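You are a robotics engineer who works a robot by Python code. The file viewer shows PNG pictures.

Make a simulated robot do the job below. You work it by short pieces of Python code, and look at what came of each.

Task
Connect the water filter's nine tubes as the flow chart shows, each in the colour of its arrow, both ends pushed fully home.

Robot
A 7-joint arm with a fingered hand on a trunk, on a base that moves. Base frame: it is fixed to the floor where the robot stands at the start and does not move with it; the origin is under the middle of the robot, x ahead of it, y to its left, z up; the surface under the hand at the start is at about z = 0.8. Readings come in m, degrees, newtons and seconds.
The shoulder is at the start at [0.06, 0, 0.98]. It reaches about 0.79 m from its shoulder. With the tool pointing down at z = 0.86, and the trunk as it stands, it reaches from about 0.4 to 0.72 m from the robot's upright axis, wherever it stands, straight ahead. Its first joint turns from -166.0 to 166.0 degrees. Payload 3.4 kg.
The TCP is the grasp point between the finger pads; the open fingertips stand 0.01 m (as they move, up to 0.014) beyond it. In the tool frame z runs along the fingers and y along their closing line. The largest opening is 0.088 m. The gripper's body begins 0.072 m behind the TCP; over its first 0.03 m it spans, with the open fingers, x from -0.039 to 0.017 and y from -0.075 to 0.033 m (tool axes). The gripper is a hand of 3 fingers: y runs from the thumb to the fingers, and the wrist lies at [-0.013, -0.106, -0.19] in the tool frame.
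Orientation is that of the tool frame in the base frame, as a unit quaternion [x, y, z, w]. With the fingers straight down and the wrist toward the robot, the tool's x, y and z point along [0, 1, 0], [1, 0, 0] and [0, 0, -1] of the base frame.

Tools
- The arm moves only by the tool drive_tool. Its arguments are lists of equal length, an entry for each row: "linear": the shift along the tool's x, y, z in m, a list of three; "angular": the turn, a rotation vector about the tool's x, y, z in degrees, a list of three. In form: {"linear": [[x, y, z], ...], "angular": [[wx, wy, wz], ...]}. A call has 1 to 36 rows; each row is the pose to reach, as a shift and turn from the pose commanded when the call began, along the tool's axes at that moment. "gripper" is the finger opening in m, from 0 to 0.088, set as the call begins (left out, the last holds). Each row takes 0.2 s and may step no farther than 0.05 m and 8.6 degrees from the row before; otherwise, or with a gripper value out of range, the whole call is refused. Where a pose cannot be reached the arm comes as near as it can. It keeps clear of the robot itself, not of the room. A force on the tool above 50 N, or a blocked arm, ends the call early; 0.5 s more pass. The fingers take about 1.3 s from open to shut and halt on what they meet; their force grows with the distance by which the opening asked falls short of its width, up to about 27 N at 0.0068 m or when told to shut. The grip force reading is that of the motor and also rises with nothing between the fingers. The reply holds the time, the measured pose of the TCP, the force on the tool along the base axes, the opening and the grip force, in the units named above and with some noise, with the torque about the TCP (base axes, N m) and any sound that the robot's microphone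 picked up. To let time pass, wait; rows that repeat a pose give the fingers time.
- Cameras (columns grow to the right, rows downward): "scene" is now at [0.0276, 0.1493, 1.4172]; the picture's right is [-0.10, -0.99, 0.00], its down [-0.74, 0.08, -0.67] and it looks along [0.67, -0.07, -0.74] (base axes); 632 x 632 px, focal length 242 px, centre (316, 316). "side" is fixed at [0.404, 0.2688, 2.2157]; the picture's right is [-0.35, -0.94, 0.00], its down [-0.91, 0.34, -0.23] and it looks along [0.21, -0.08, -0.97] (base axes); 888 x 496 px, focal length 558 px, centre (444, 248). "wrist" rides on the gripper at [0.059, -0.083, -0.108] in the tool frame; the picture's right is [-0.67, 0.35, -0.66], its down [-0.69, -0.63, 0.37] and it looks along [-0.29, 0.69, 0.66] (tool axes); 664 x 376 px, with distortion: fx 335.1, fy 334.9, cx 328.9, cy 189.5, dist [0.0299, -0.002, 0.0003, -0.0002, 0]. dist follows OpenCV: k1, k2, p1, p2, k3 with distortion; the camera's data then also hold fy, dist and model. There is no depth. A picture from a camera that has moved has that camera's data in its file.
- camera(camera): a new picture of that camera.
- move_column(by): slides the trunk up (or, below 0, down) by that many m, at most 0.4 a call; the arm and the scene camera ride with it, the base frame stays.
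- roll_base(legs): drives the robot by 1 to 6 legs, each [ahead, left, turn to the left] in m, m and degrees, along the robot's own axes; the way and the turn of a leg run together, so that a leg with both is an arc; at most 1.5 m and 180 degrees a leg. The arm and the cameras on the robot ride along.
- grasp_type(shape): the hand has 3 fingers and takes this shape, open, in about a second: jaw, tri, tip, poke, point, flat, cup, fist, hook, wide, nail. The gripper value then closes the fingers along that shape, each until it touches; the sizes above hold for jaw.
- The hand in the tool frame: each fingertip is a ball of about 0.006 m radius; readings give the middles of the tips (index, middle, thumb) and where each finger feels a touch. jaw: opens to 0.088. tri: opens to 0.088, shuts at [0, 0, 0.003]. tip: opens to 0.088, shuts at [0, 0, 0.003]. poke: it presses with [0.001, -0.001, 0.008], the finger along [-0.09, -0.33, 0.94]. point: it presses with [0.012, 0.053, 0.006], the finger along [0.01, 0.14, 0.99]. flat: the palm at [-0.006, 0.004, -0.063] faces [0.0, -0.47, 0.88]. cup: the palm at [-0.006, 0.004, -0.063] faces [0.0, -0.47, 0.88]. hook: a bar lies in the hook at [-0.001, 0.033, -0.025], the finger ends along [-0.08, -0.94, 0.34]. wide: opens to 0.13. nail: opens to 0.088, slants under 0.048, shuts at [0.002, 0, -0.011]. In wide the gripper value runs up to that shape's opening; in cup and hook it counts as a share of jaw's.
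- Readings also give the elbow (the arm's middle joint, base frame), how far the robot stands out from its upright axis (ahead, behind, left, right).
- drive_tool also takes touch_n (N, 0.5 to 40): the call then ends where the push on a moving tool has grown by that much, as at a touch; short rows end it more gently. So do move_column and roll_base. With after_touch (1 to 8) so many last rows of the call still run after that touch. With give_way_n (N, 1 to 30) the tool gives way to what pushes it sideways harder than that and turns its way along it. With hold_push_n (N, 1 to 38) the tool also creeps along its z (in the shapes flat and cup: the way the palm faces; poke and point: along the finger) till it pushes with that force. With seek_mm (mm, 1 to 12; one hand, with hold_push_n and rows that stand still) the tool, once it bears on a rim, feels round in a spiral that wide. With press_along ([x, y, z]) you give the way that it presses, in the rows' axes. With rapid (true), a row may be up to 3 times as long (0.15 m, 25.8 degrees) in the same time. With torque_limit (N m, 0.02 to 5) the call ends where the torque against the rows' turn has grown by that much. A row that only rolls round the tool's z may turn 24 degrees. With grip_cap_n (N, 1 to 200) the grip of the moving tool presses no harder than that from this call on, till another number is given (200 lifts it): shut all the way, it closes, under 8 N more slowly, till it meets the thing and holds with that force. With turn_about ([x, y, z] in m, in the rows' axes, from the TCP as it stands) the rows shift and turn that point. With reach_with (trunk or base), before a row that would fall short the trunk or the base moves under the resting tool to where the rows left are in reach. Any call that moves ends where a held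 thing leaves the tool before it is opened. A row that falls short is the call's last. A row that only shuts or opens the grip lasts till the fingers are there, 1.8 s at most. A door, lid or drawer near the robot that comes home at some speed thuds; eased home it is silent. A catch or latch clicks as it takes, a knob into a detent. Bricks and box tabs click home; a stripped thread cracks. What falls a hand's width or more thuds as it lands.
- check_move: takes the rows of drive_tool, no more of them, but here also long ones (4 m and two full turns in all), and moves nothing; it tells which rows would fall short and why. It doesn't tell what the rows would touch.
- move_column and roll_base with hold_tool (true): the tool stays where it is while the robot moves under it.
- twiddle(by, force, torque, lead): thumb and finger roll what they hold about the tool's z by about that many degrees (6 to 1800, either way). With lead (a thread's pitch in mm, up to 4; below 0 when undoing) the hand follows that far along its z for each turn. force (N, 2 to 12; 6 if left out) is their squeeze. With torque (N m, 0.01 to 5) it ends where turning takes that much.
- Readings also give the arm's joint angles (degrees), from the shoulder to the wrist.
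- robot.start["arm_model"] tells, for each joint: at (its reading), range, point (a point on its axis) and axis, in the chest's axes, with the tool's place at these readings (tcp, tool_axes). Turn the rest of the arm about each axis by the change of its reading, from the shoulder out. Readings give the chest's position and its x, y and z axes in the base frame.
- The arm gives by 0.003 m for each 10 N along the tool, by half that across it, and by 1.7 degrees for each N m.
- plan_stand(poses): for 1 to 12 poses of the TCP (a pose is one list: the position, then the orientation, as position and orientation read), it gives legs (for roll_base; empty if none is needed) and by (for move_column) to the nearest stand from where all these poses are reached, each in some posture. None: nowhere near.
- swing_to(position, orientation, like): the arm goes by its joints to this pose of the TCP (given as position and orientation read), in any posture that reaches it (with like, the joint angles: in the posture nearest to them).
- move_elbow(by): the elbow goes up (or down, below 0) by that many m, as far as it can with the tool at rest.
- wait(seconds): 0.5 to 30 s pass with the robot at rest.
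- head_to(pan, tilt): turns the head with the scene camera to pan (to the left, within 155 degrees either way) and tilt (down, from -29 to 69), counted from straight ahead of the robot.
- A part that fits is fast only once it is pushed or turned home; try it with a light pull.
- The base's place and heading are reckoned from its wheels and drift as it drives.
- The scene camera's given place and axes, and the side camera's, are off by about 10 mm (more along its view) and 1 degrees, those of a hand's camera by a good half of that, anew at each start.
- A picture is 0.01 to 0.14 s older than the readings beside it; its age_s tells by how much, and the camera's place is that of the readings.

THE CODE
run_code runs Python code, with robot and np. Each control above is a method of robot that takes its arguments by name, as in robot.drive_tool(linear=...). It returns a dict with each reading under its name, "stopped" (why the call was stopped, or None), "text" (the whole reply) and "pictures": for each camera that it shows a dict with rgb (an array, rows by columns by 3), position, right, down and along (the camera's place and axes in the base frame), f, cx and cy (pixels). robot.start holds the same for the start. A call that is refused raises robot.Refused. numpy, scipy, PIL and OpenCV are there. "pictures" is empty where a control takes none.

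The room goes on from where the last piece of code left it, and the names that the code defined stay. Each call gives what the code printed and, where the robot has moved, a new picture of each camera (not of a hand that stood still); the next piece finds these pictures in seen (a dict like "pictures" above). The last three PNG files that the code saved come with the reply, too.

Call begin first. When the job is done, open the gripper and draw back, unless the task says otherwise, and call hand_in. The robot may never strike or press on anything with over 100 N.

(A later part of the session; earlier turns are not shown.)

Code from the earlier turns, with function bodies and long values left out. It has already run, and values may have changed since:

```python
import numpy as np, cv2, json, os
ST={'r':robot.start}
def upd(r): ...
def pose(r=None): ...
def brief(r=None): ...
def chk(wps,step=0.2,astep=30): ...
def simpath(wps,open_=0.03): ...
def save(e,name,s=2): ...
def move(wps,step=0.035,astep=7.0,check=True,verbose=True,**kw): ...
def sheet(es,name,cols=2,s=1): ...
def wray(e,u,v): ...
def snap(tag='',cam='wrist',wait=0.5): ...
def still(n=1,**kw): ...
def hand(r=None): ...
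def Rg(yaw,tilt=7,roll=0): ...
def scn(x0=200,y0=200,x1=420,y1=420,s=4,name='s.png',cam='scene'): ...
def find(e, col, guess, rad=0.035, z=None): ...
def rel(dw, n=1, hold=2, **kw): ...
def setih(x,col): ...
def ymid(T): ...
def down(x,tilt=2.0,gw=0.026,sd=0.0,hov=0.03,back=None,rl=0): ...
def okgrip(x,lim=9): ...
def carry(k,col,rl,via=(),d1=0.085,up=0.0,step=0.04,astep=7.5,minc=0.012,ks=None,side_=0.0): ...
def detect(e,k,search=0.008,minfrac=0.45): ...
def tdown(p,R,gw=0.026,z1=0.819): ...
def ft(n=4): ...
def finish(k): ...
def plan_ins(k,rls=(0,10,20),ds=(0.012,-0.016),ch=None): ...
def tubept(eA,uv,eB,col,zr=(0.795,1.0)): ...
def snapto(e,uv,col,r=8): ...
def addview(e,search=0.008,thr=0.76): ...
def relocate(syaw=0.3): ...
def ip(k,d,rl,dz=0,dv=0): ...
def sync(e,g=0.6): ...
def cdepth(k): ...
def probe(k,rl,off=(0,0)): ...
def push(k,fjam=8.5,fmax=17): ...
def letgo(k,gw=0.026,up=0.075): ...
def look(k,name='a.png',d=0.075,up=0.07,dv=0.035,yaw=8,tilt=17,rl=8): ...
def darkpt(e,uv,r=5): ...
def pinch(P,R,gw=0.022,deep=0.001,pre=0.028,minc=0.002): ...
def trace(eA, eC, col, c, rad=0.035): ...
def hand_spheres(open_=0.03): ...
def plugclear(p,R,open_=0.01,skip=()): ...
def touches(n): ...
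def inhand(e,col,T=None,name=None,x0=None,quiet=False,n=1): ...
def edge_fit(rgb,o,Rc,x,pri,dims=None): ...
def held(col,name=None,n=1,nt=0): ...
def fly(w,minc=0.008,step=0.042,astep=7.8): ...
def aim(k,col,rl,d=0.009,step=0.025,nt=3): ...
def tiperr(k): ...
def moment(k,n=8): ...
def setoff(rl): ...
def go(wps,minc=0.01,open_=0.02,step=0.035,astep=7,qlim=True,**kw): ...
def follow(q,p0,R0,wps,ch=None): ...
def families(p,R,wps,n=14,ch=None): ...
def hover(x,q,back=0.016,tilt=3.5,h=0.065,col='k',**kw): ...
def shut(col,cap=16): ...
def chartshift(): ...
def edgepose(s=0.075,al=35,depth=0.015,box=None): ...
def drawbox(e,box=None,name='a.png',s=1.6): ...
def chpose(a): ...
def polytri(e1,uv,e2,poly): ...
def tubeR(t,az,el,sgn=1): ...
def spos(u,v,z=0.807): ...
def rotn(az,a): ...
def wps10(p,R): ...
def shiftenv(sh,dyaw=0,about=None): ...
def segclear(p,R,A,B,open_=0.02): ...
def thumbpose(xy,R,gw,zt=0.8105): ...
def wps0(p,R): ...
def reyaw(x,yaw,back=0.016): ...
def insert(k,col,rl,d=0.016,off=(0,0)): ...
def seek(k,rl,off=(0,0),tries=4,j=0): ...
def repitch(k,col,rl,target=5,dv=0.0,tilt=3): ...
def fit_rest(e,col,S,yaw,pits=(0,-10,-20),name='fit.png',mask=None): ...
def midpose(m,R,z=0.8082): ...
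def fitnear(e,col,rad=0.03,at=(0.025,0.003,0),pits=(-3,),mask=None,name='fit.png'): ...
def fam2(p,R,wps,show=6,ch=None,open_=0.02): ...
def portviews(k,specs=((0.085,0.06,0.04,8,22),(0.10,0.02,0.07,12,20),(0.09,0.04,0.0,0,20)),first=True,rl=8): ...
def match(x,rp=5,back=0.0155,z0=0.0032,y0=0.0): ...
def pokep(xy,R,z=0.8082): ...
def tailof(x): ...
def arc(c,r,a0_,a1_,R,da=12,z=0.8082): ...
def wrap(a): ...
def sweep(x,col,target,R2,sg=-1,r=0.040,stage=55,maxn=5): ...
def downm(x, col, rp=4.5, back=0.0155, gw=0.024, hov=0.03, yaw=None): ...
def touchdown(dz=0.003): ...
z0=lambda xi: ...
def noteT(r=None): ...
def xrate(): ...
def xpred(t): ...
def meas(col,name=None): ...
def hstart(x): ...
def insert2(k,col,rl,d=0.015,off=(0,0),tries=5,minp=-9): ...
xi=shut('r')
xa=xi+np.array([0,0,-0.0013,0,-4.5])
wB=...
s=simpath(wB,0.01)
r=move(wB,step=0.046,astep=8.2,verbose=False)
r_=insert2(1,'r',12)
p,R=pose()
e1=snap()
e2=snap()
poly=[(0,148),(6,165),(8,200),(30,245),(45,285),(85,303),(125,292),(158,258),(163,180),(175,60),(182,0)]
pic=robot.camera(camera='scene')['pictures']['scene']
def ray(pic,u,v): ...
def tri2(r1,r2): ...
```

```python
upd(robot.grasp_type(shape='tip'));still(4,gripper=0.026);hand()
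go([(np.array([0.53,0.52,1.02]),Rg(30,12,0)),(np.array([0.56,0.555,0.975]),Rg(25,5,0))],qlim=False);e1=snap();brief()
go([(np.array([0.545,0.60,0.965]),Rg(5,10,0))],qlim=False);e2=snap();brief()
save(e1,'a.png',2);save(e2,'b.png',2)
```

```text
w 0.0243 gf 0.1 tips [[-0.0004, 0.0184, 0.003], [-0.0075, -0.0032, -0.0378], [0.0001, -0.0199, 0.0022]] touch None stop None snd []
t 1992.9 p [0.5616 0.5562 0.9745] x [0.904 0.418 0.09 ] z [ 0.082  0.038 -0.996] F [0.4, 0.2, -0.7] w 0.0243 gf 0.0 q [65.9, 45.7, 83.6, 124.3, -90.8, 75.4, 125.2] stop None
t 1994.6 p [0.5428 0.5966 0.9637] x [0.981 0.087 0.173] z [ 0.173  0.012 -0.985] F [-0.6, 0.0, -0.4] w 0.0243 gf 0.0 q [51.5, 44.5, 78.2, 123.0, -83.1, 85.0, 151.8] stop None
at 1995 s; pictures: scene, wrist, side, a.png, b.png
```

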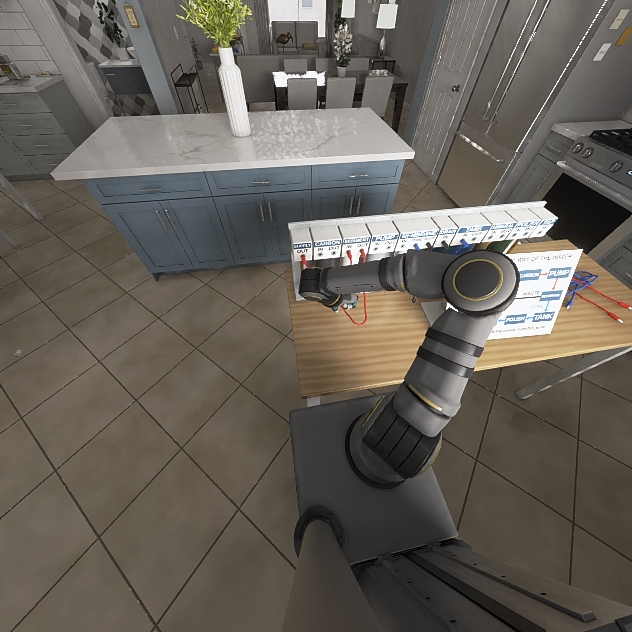

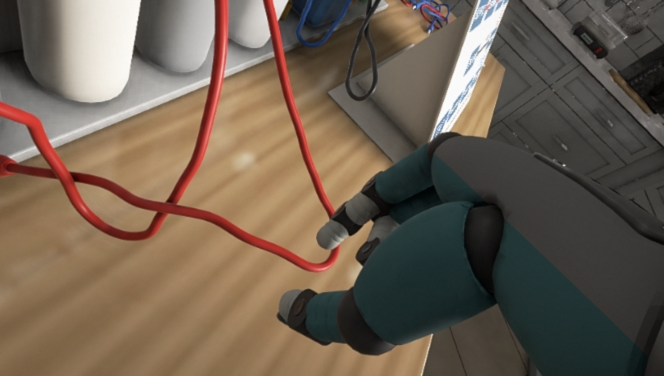

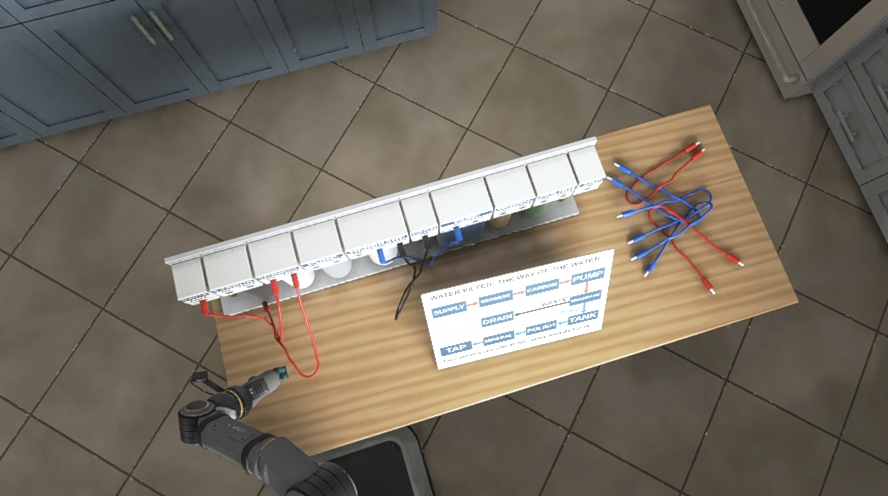

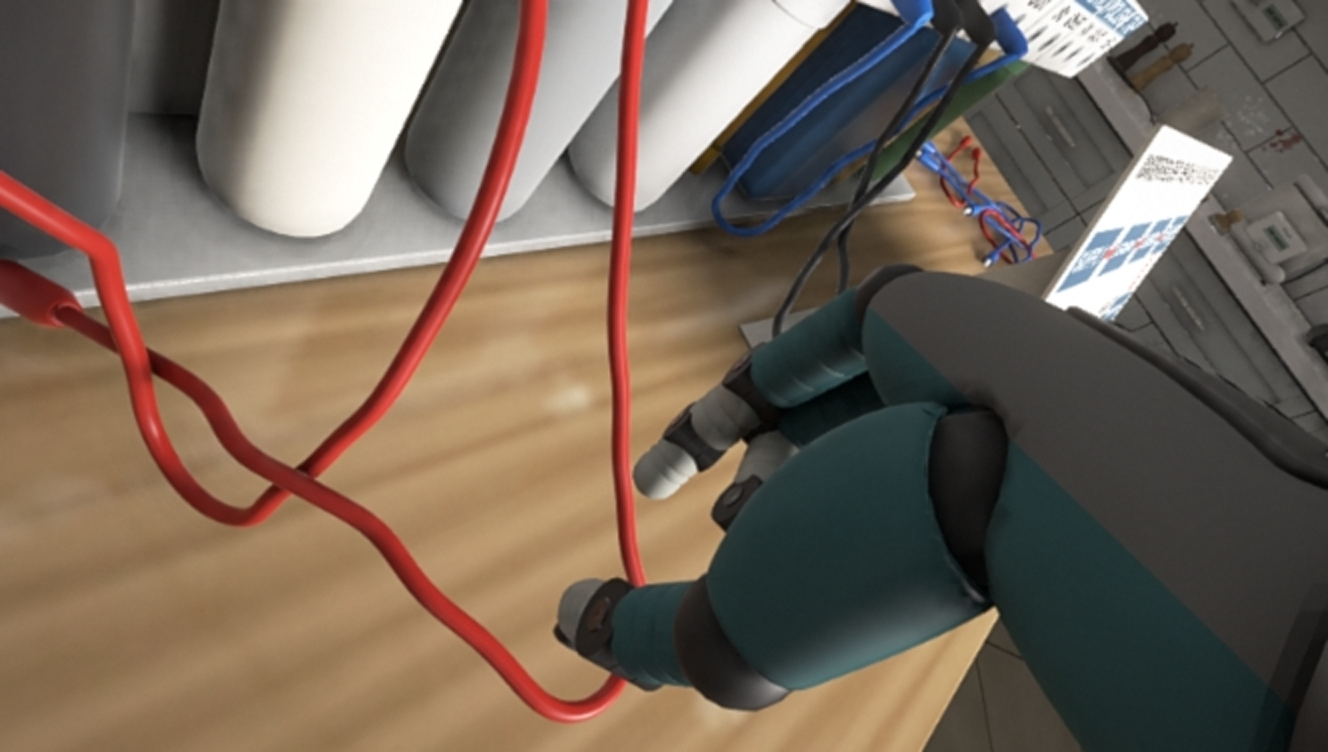

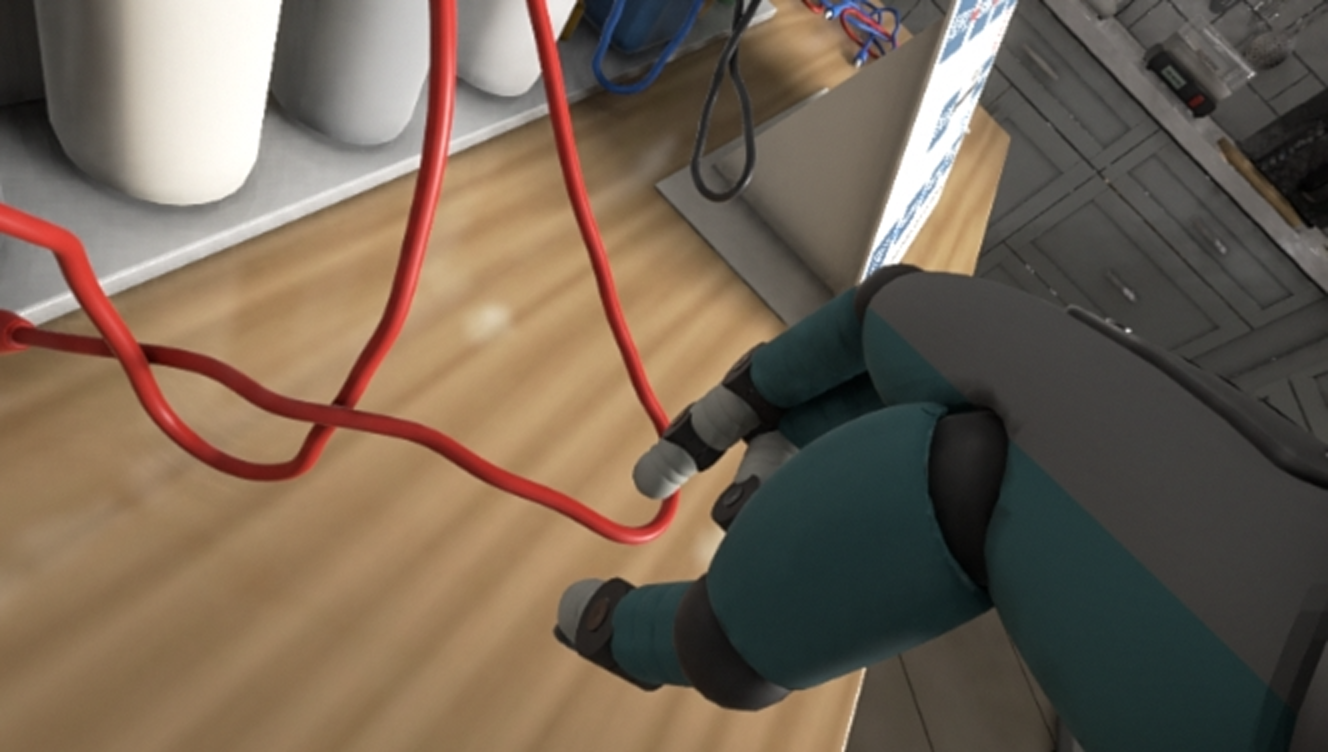

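```python
poly=np.array([(20,333),(110,348),(200,363),(275,403),(340,417),(420,433),(490,473),(560,503),(620,533),(655,528)])/2
for uv in [(70,316),(190,380),(240,450),(300,483),(368,522),(420,590),(475,635),(530,695),(575,712)]: print(uv,polytri(e1,(uv[0]/2,uv[1]/2),e2,poly))
```

```text
(70, 316) (array([0.7057, 0.6016, 0.8445]), np.float64(0.0))
(190, 380) (array([0.6681, 0.5861, 0.8619]), np.float64(0.1))
(240, 450) (array([0.6336, 0.591 , 0.8888]), np.float64(0.1))
(300, 483) (array([0.6192, 0.5814, 0.8877]), np.float64(0.2))
(368, 522) (array([0.5999, 0.5732, 0.8948]), np.float64(0.1))
(420, 590) (array([0.576 , 0.5729, 0.9029]), np.float64(0.3))
(475, 635) (array([0.5573, 0.5634, 0.8979]), np.float64(0.1))
(530, 695) (array([0.5357, 0.5605, 0.9036]), np.float64(0.1))
(575, 712) (array([0.5259, 0.5553, 0.9112]), np.float64(0.1))
at 1995 s; pictures: none, as the robot has not moved
```

```python
R2=Rg(20,5,0);P=np.array([0.567,0.568,0.897])
go([(P+[0,0,0.03],R2)],qlim=False,gripper=0.03);ea=snap()
go([(P+[0,0,-0.003],R2)],qlim=False,step=0.012);eb=snap();hand();sheet([ea,eb],'a.png',2);save(eb,'b.png',2)
```

```text
w 0.0278 gf 0.1 tips [[-0.0006, 0.0211, 0.0031], [-0.0075, -0.0032, -0.0378], [-0.0007, -0.0206, 0.0037]] touch None stop None snd []
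at 1998 s; pictures: scene, wrist, side, a.png, b.png
```

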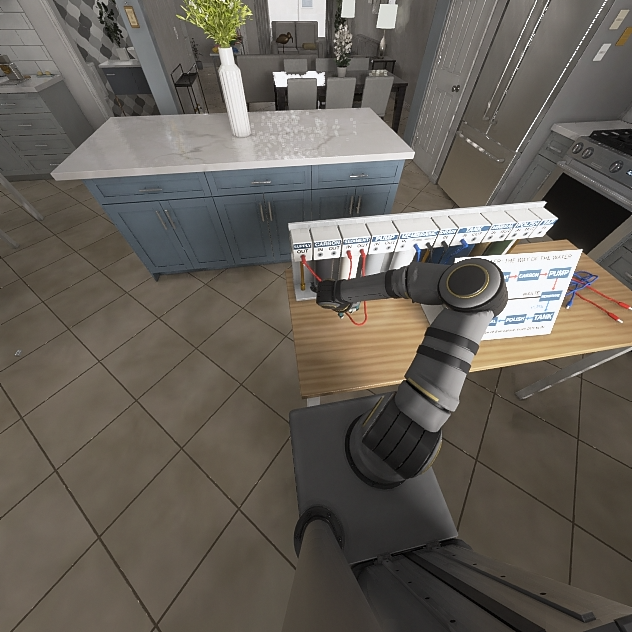

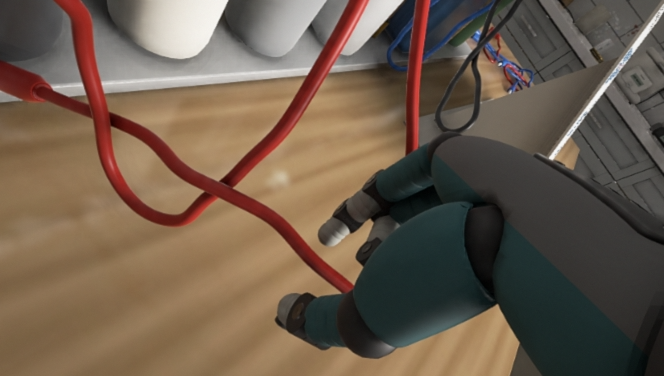

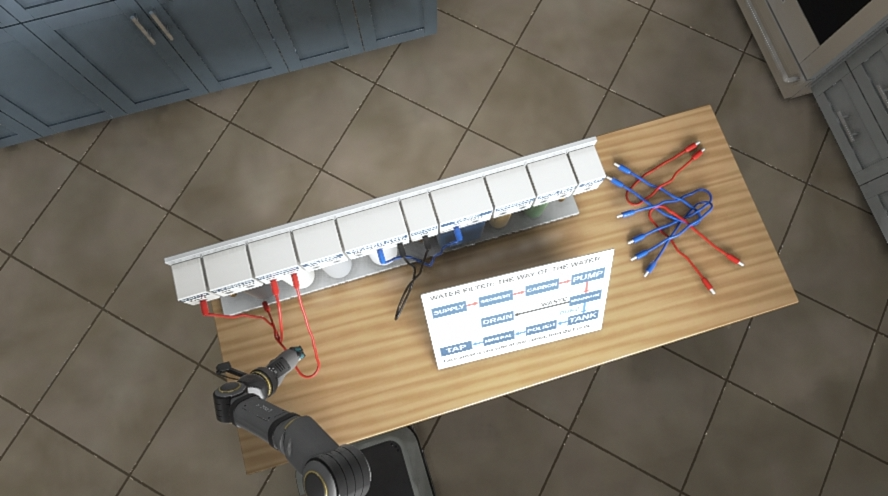

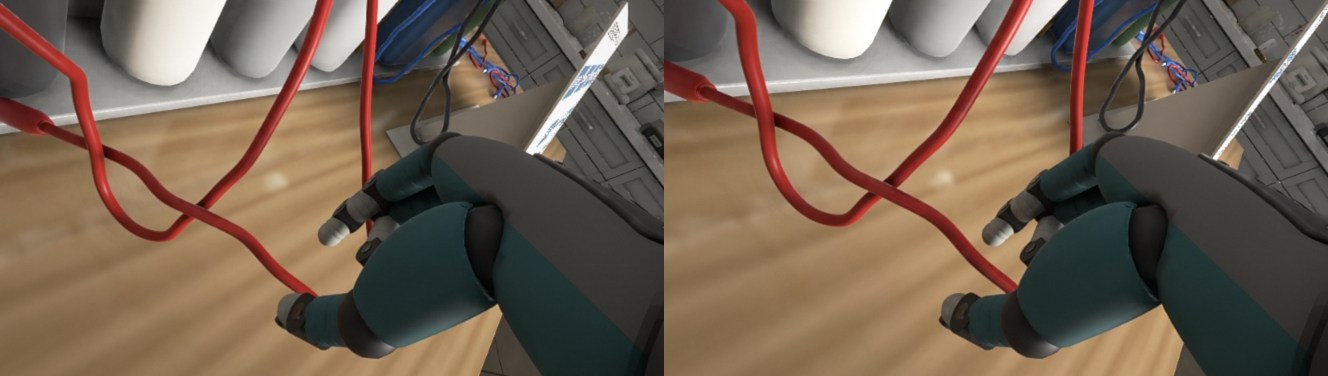

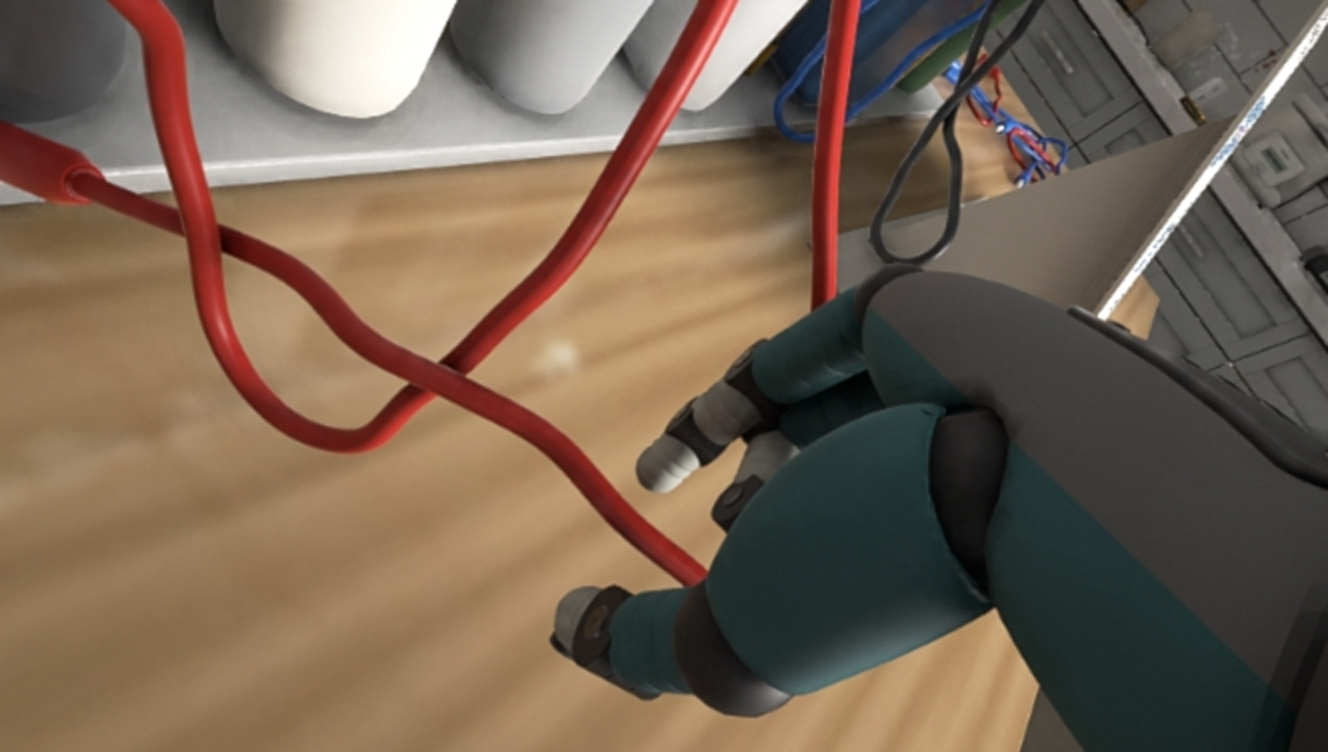

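```python
polyA=[(190,209),(222,222),(246,238),(262,257),(285,277),(312,294)]
p,R=eb['tp']
for uv in [(270,214),(290,237),(312,261),(335,279)]:
    P_,er=polytri(eb,uv,ea,polyA);print(P_,er,(1000*R.T@(P_-p)).round(1))
```

```text
[0.5998 0.5814 0.9059] 0.0 [33.6 -3.4 -8.5]
[0.5881 0.574  0.8985] 0.2 [19.5 -0.4 -2.3]
[0.5742 0.5678 0.894 ] 0.1 [4.  0.6 0.9]
[0.5613 0.5617 0.8927] 0.0 [-10.3   1.9   1. ]
at 1998 s; pictures: none, as the robot has not moved
```

```python
rel([0,0,-0.0005],1,0);still(4,gripper=0.0,grip_cap_n=6);hand()
w=[(np.array([0.525,0.52,0.93]),Rg(28,3,0)),(np.array([0.50,0.45,0.96]),Rg(42,0,0)),(np.array([0.49,0.385,0.975]),Rg(55,0,0))]
print(simpath(w,0.01),chk(w)[:100])
t=ST['r'].get('touch')
if t and t[0] is not None and t[2] is not None:
    r=move(w,step=0.015,astep=5,verbose=True);hand();e=snap();save(e,'a.png',2);es=scn(270,220,450,380,5,'s.png')
```

```text
w 0.0 gf 5.7 tips [[0.0009, 0.0039, 0.003], [-0.0077, -0.0032, -0.0462], [0.0002, -0.0058, 0.0042]] touch None stop None snd []
({'table': 0.101, 'unit': 0.1427, 'chart': 0.1129}, 0.0001, array([115.,  48.,  90., 131., -93.,  40.,  64.]), 10.2) every row is in reach
fingertips at the last pose, as now bent (base frame): [[0.492, 0.383, 0.971],
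at 2000 s; pictures: scene, wrist, side
```

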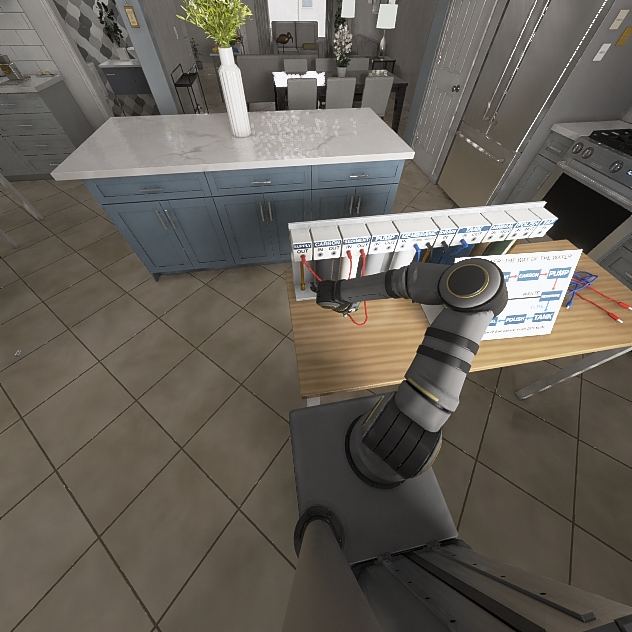

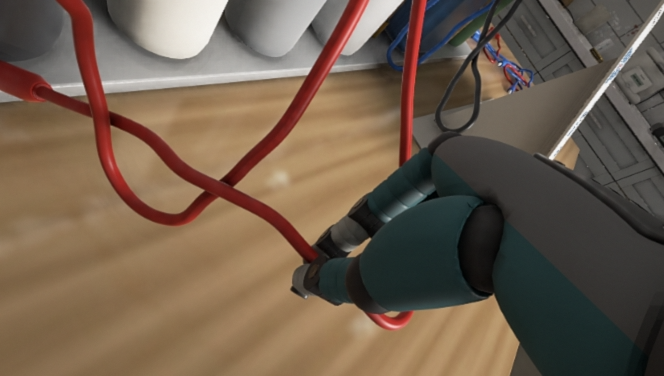

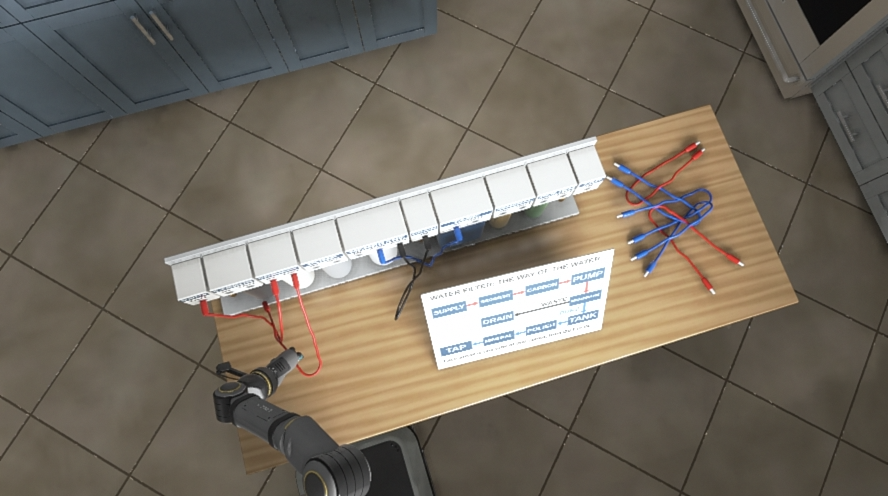

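```python
w=[(np.array([0.54,0.52,0.915]),Rg(35,3,0)),(np.array([0.525,0.45,0.93]),Rg(48,0,0)),(np.array([0.53,0.385,0.94]),Rg(62,0,0))]
print(simpath(w,0.01),chk(w)[:100])
r=move(w,step=0.015,astep=5,verbose=True);hand();e=snap();save(e,'a.png',2);es=scn(270,220,450,380,5,'s.png')
```

```text
({'table': 0.096, 'unit': 0.1416, 'chart': 0.1031}, 0.0001, array([ 99.,  46.,  74., 124., -95.,  31.,  63.]), 13.7) every row is in reach
fingertips at the last pose, as now bent (base frame): [[0.532, 0.384, 0.936],
t 2004.0 p [0.5274 0.3855 0.9413] x [ 0.473  0.881 -0.004] z [ 0.    -0.004 -1.   ] F [0.3, 0.8, 0.4] w 0.0 gf 6.1 q [99.5, 44.8, 74.4, 124.2, -95.6, 30.5, 64.1] stop None
w 0.0 gf 6.1 tips [[0.0009, 0.0039, 0.003], [-0.0082, -0.0024, -0.048], [0.0002, -0.0058, 0.0042]] touch None stop None snd []
at 2005 s; pictures: scene, wrist, side, a.png, s.png
```

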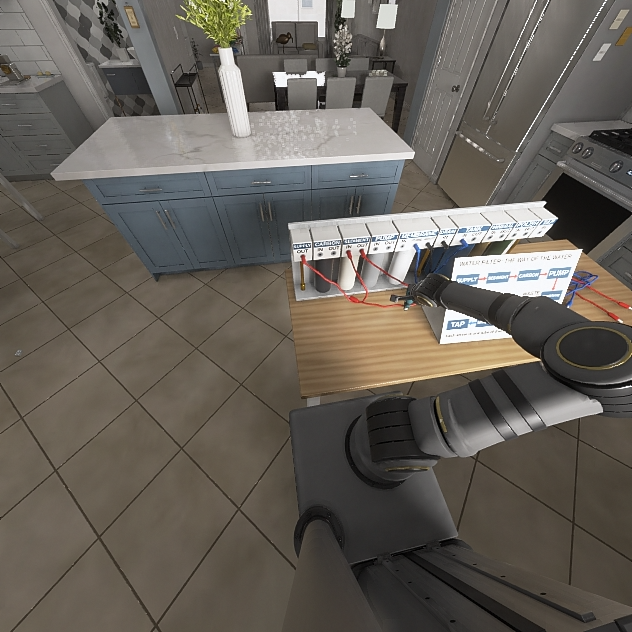

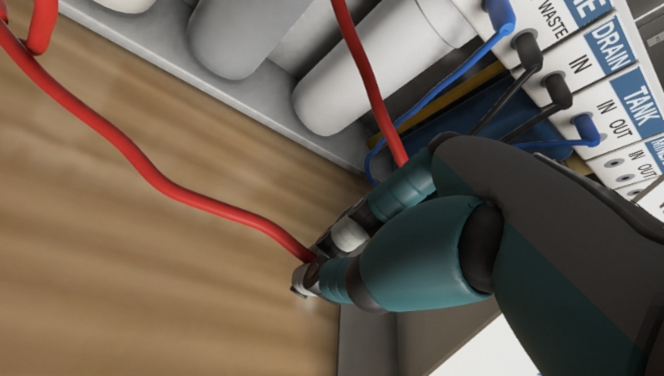

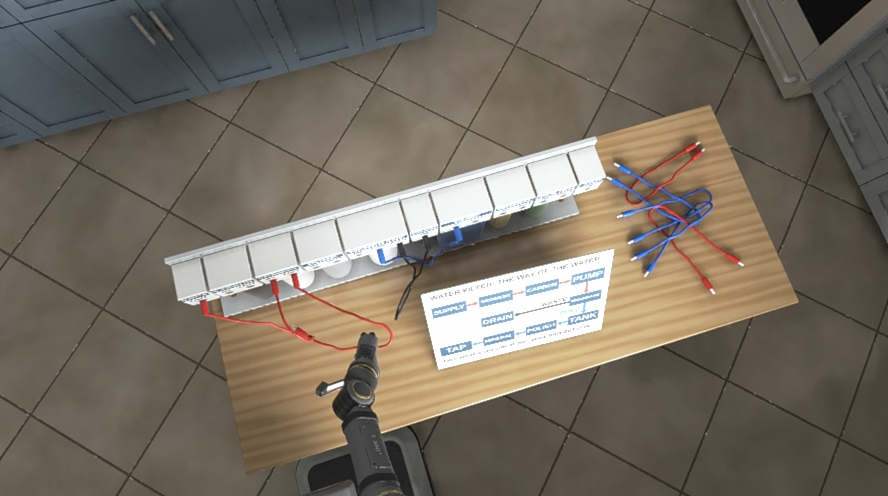

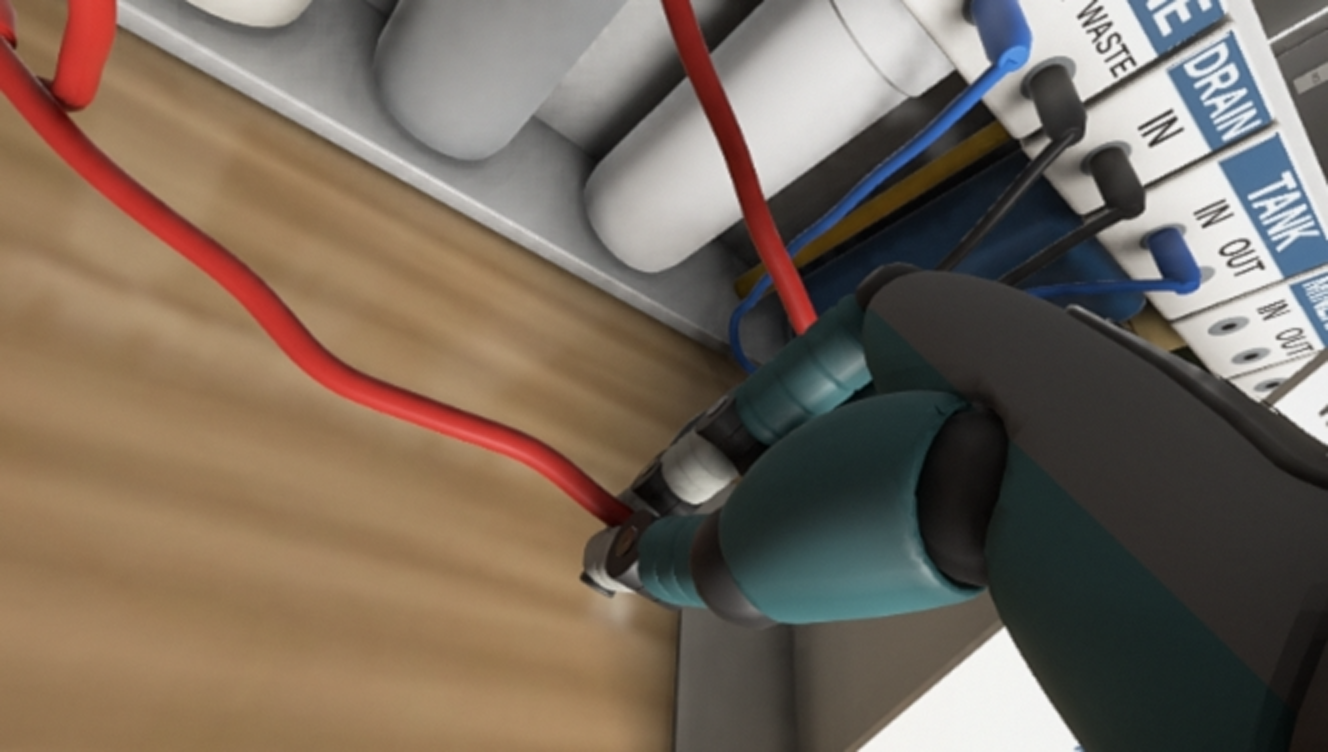

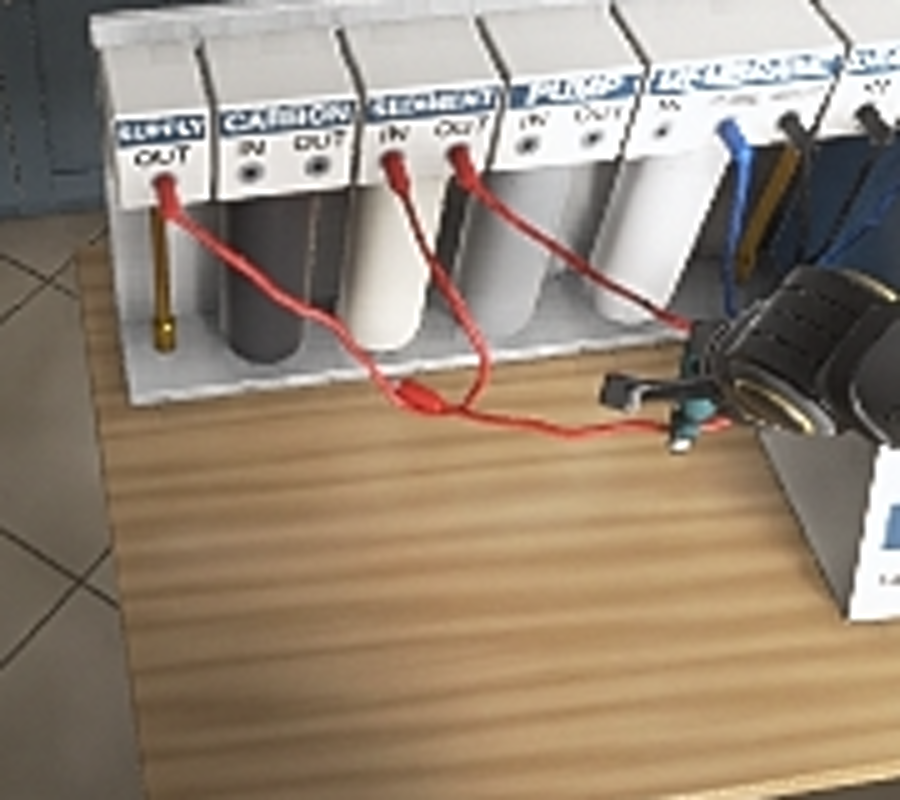

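```python
w=[(np.array([0.49,0.37,0.955]),Rg(65,0,0)),(np.array([0.455,0.365,0.965]),Rg(72,0,0))]
print(simpath(w,0.01),chk(w)[:100])
r=move(w,step=0.012,astep=5,verbose=True);hand();e=snap(wait=1);es=scn(270,220,450,380,5,'s.png')
```

```text
({'table': 0.1431, 'unit': 0.1761, 'chart': 0.0961}, 0.0001, array([126.,  51.,  88., 130., -75.,  29.,  24.]), 16.7) every row is in reach
fingertips at the last pose, as now bent (base frame): [[0.46, 0.364, 0.96], [
t 2006.6 p [0.4554 0.3649 0.9627] x [ 0.306  0.952 -0.005] z [ 0.002 -0.006 -1.   ] F [1.7, 1.4, 0.7] w 0.0 gf 5.9 q [125.6, 51.6, 88.2, 130.4, -75.9, 29.6, 24.2] stop None
w 0.0 gf 5.9 tips [[0.0009, 0.0039, 0.003], [-0.0082, -0.0024, -0.048], [0.0002, -0.0058, 0.0042]] touch None stop None snd []
at 2008 s; pictures: scene, wrist, side, s.png
```

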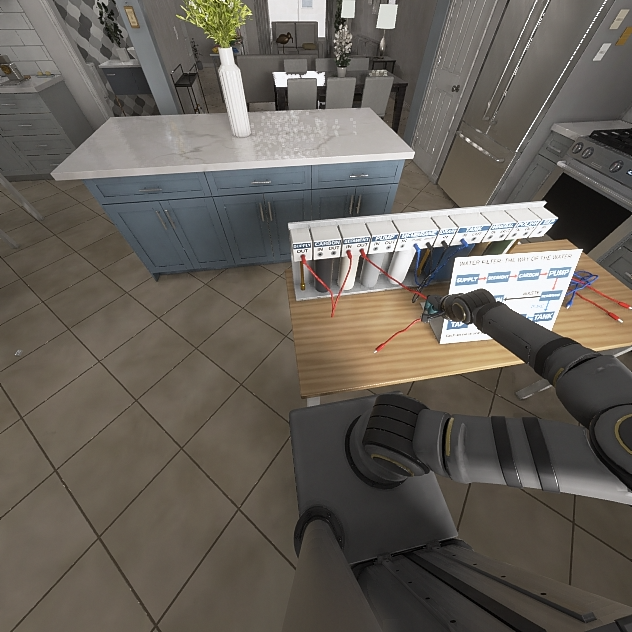

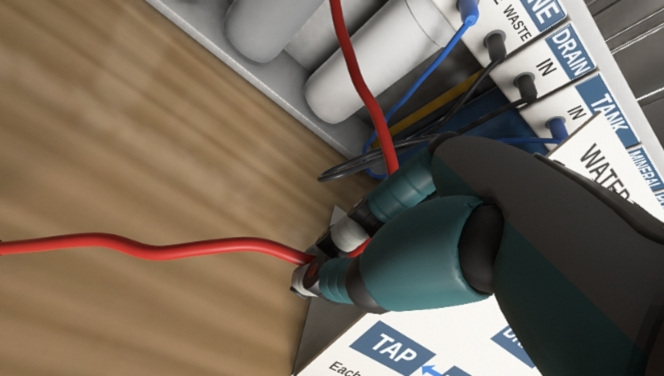

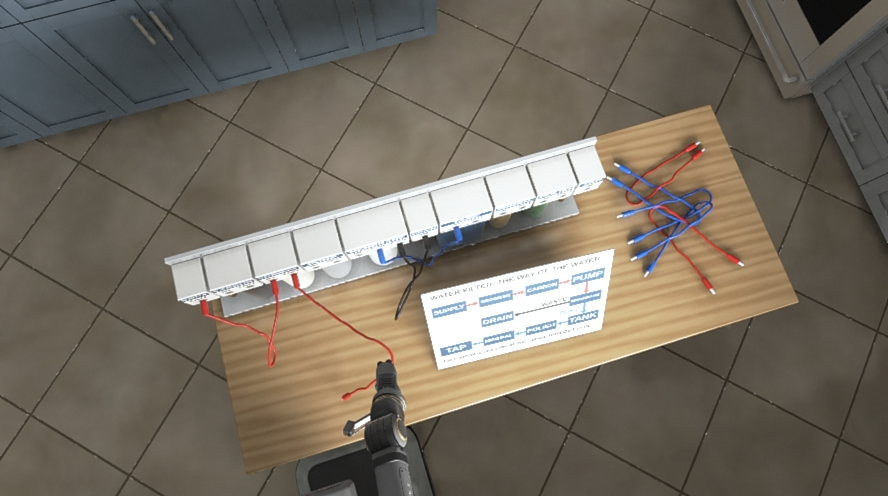

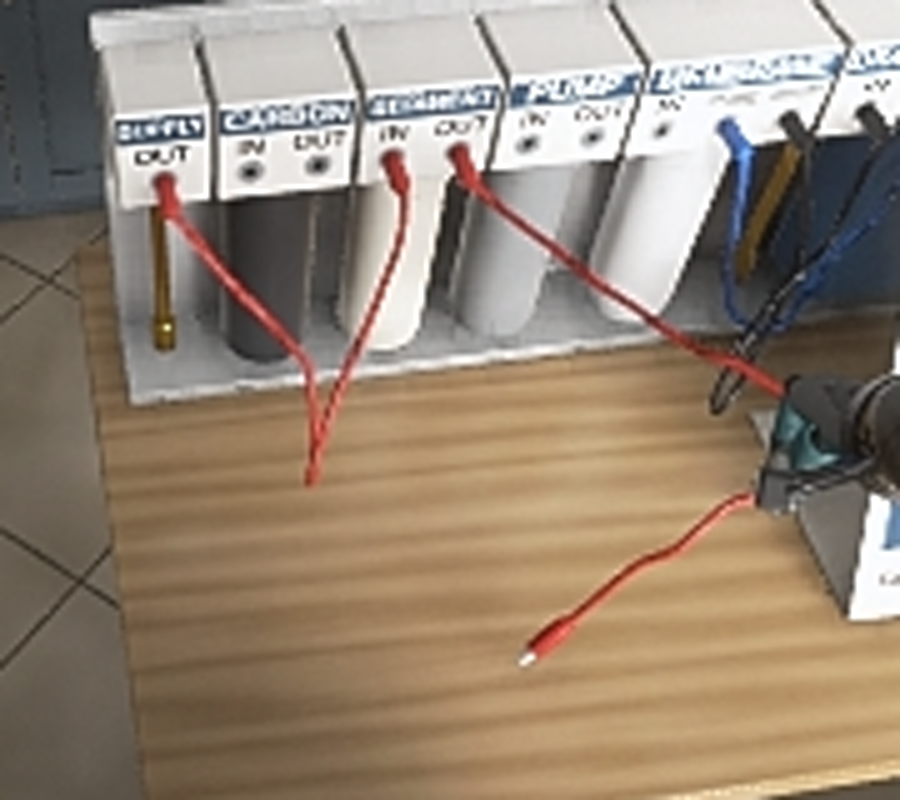

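```python
w=[(np.array([0.48,0.385,0.90]),Rg(95,0,0)),(np.array([0.55,0.41,0.85]),Rg(125,0,0)),(np.array([0.635,0.44,0.816]),Rg(145,0,0))]
s=simpath(w,0.01);print(s,chk(w)[:100]);assert s[0]['chart']>0.02
r=move(w,step=0.02,astep=6,verbose=True);hand();e=snap(wait=1);es=scn(270,220,450,380,5,'s.png')
```

```text
({'table': 0.011, 'unit': 0.0507, 'chart': 0.0396}, 0.0001, array([ 68.,  98.,  82.,  67., -60.,  62., -69.]), 17.8) every row is in reach
fingertips at the last pose, as now bent (base frame): [[0.637, 0.445, 0.813],
t 2011.6 p [0.6354 0.439  0.8162] x [-0.817  0.576  0.006] z [-0.002  0.007 -1.   ] F [-0.1, 0.6, -0.3] w 0.0 gf 5.9 q [68.2, 97.8, 81.5, 67.3, -58.7, 62.2, -69.2] stop None
w 0.0 gf 5.9 tips [[0.0011, 0.0051, 0.004], [-0.0082, -0.0024, -0.048], [0.0009, -0.0059, 0.0046]] touch None stop None snd []
at 2013 s; pictures: scene, wrist, side, s.png
```

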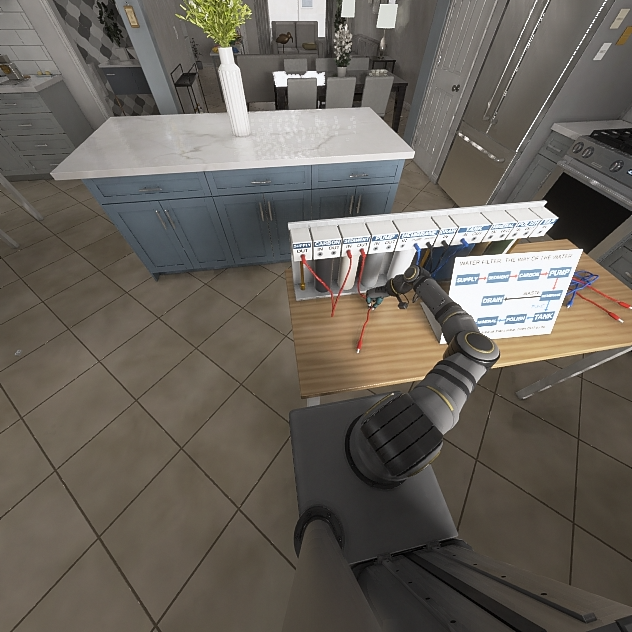

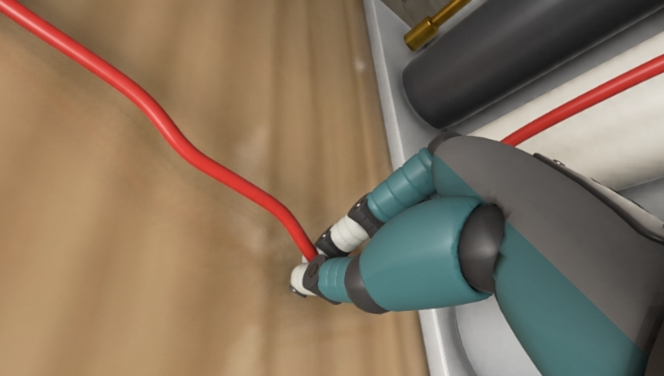

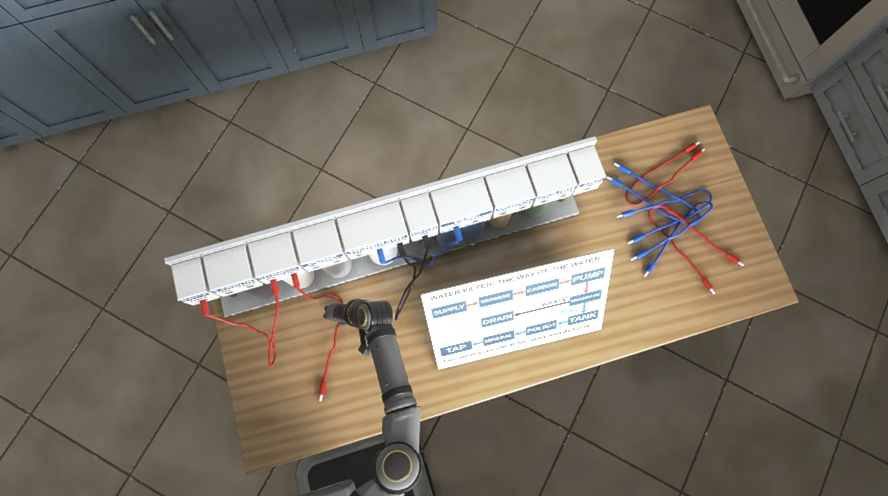

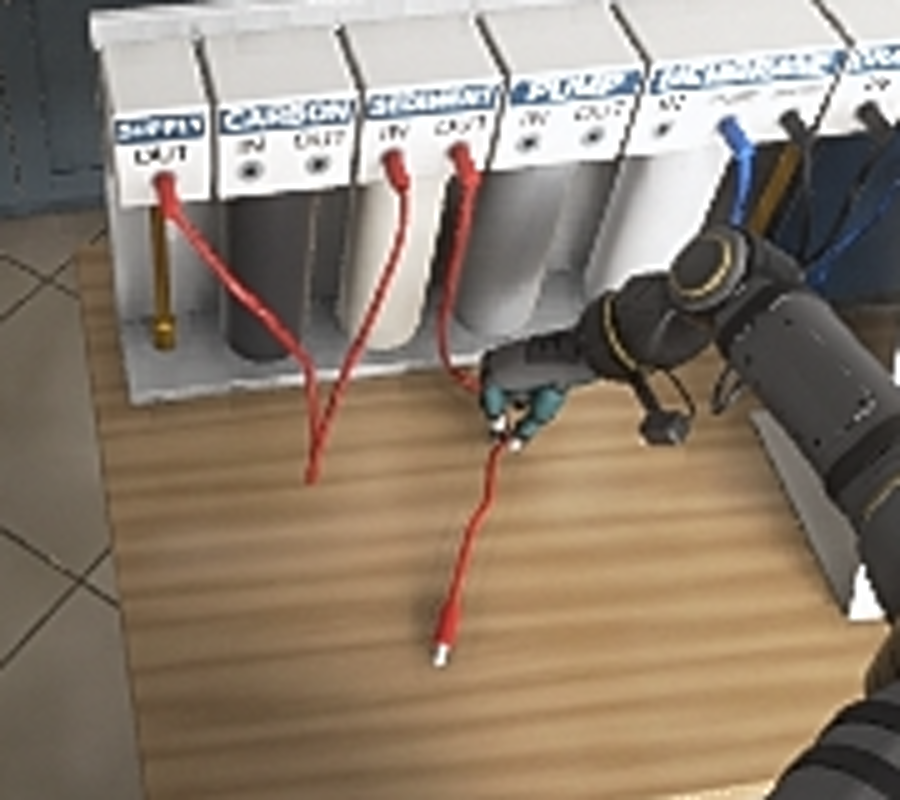

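```python
w=[(np.array([0.657,0.43,0.813]),Rg(145,0,0))];s=simpath(w,0.05);print(s);assert min(s[0].values())>0.004
move(w,step=0.01,verbose=False);still(4,gripper=0.05,grip_cap_n=16);p,R=pose()
w=[(p+[-0.01,0.005,0.04],R),(np.array([0.53,0.50,0.88]),Rg(150,4,0))];s=simpath(w,0.05);print(s);assert min(s[0].values())>0.004
move(w,step=0.02);upd(robot.grasp_type(shape='jaw'));still(4,gripper=0.022);e=snap()
b=find(e,'r',[0.49,0.53],rad=0.04);print(b);x=fit_rest(e,'r',b[1:3],b[3],pits=(-3,))
```

```text
({'table': 0.008, 'unit': 0.0218, 'chart': 0.0382}, 0.0001, array([ 61.,  99.,  83.,  56., -58.,  65., -74.]), 19.2)
({'table': 0.0297, 'unit': 0.0259, 'chart': 0.0436}, 0.0, array([ 89.,  88.,  83., 104., -57.,  62., -57.]), 22.1)
t 2018.1 p [0.5295 0.4975 0.8828] x [-0.866  0.494  0.073] z [-0.062  0.039 -0.997] F [-0.5, -0.1, -0.1] w 0.0478 gf 0.0 q [89.1, 88.6, 83.1, 103.6, -57.0, 63.2, -57.0] stop None
(1.877659797668457, np.float64(0.497), np.float64(0.537), 150)
  [  0.4964   0.5369   0.8079 149.726   -0.7806] -> [  0.4969   0.5374   0.8065 150.8254  -0.    ] res 0.21 w 0.95 c 15.1 low -0.3
in hand S [42.2 18.9 78.5] yaw -0.4 pitch 4.2
at 2022 s; pictures: scene, wrist, side, fit.png
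```

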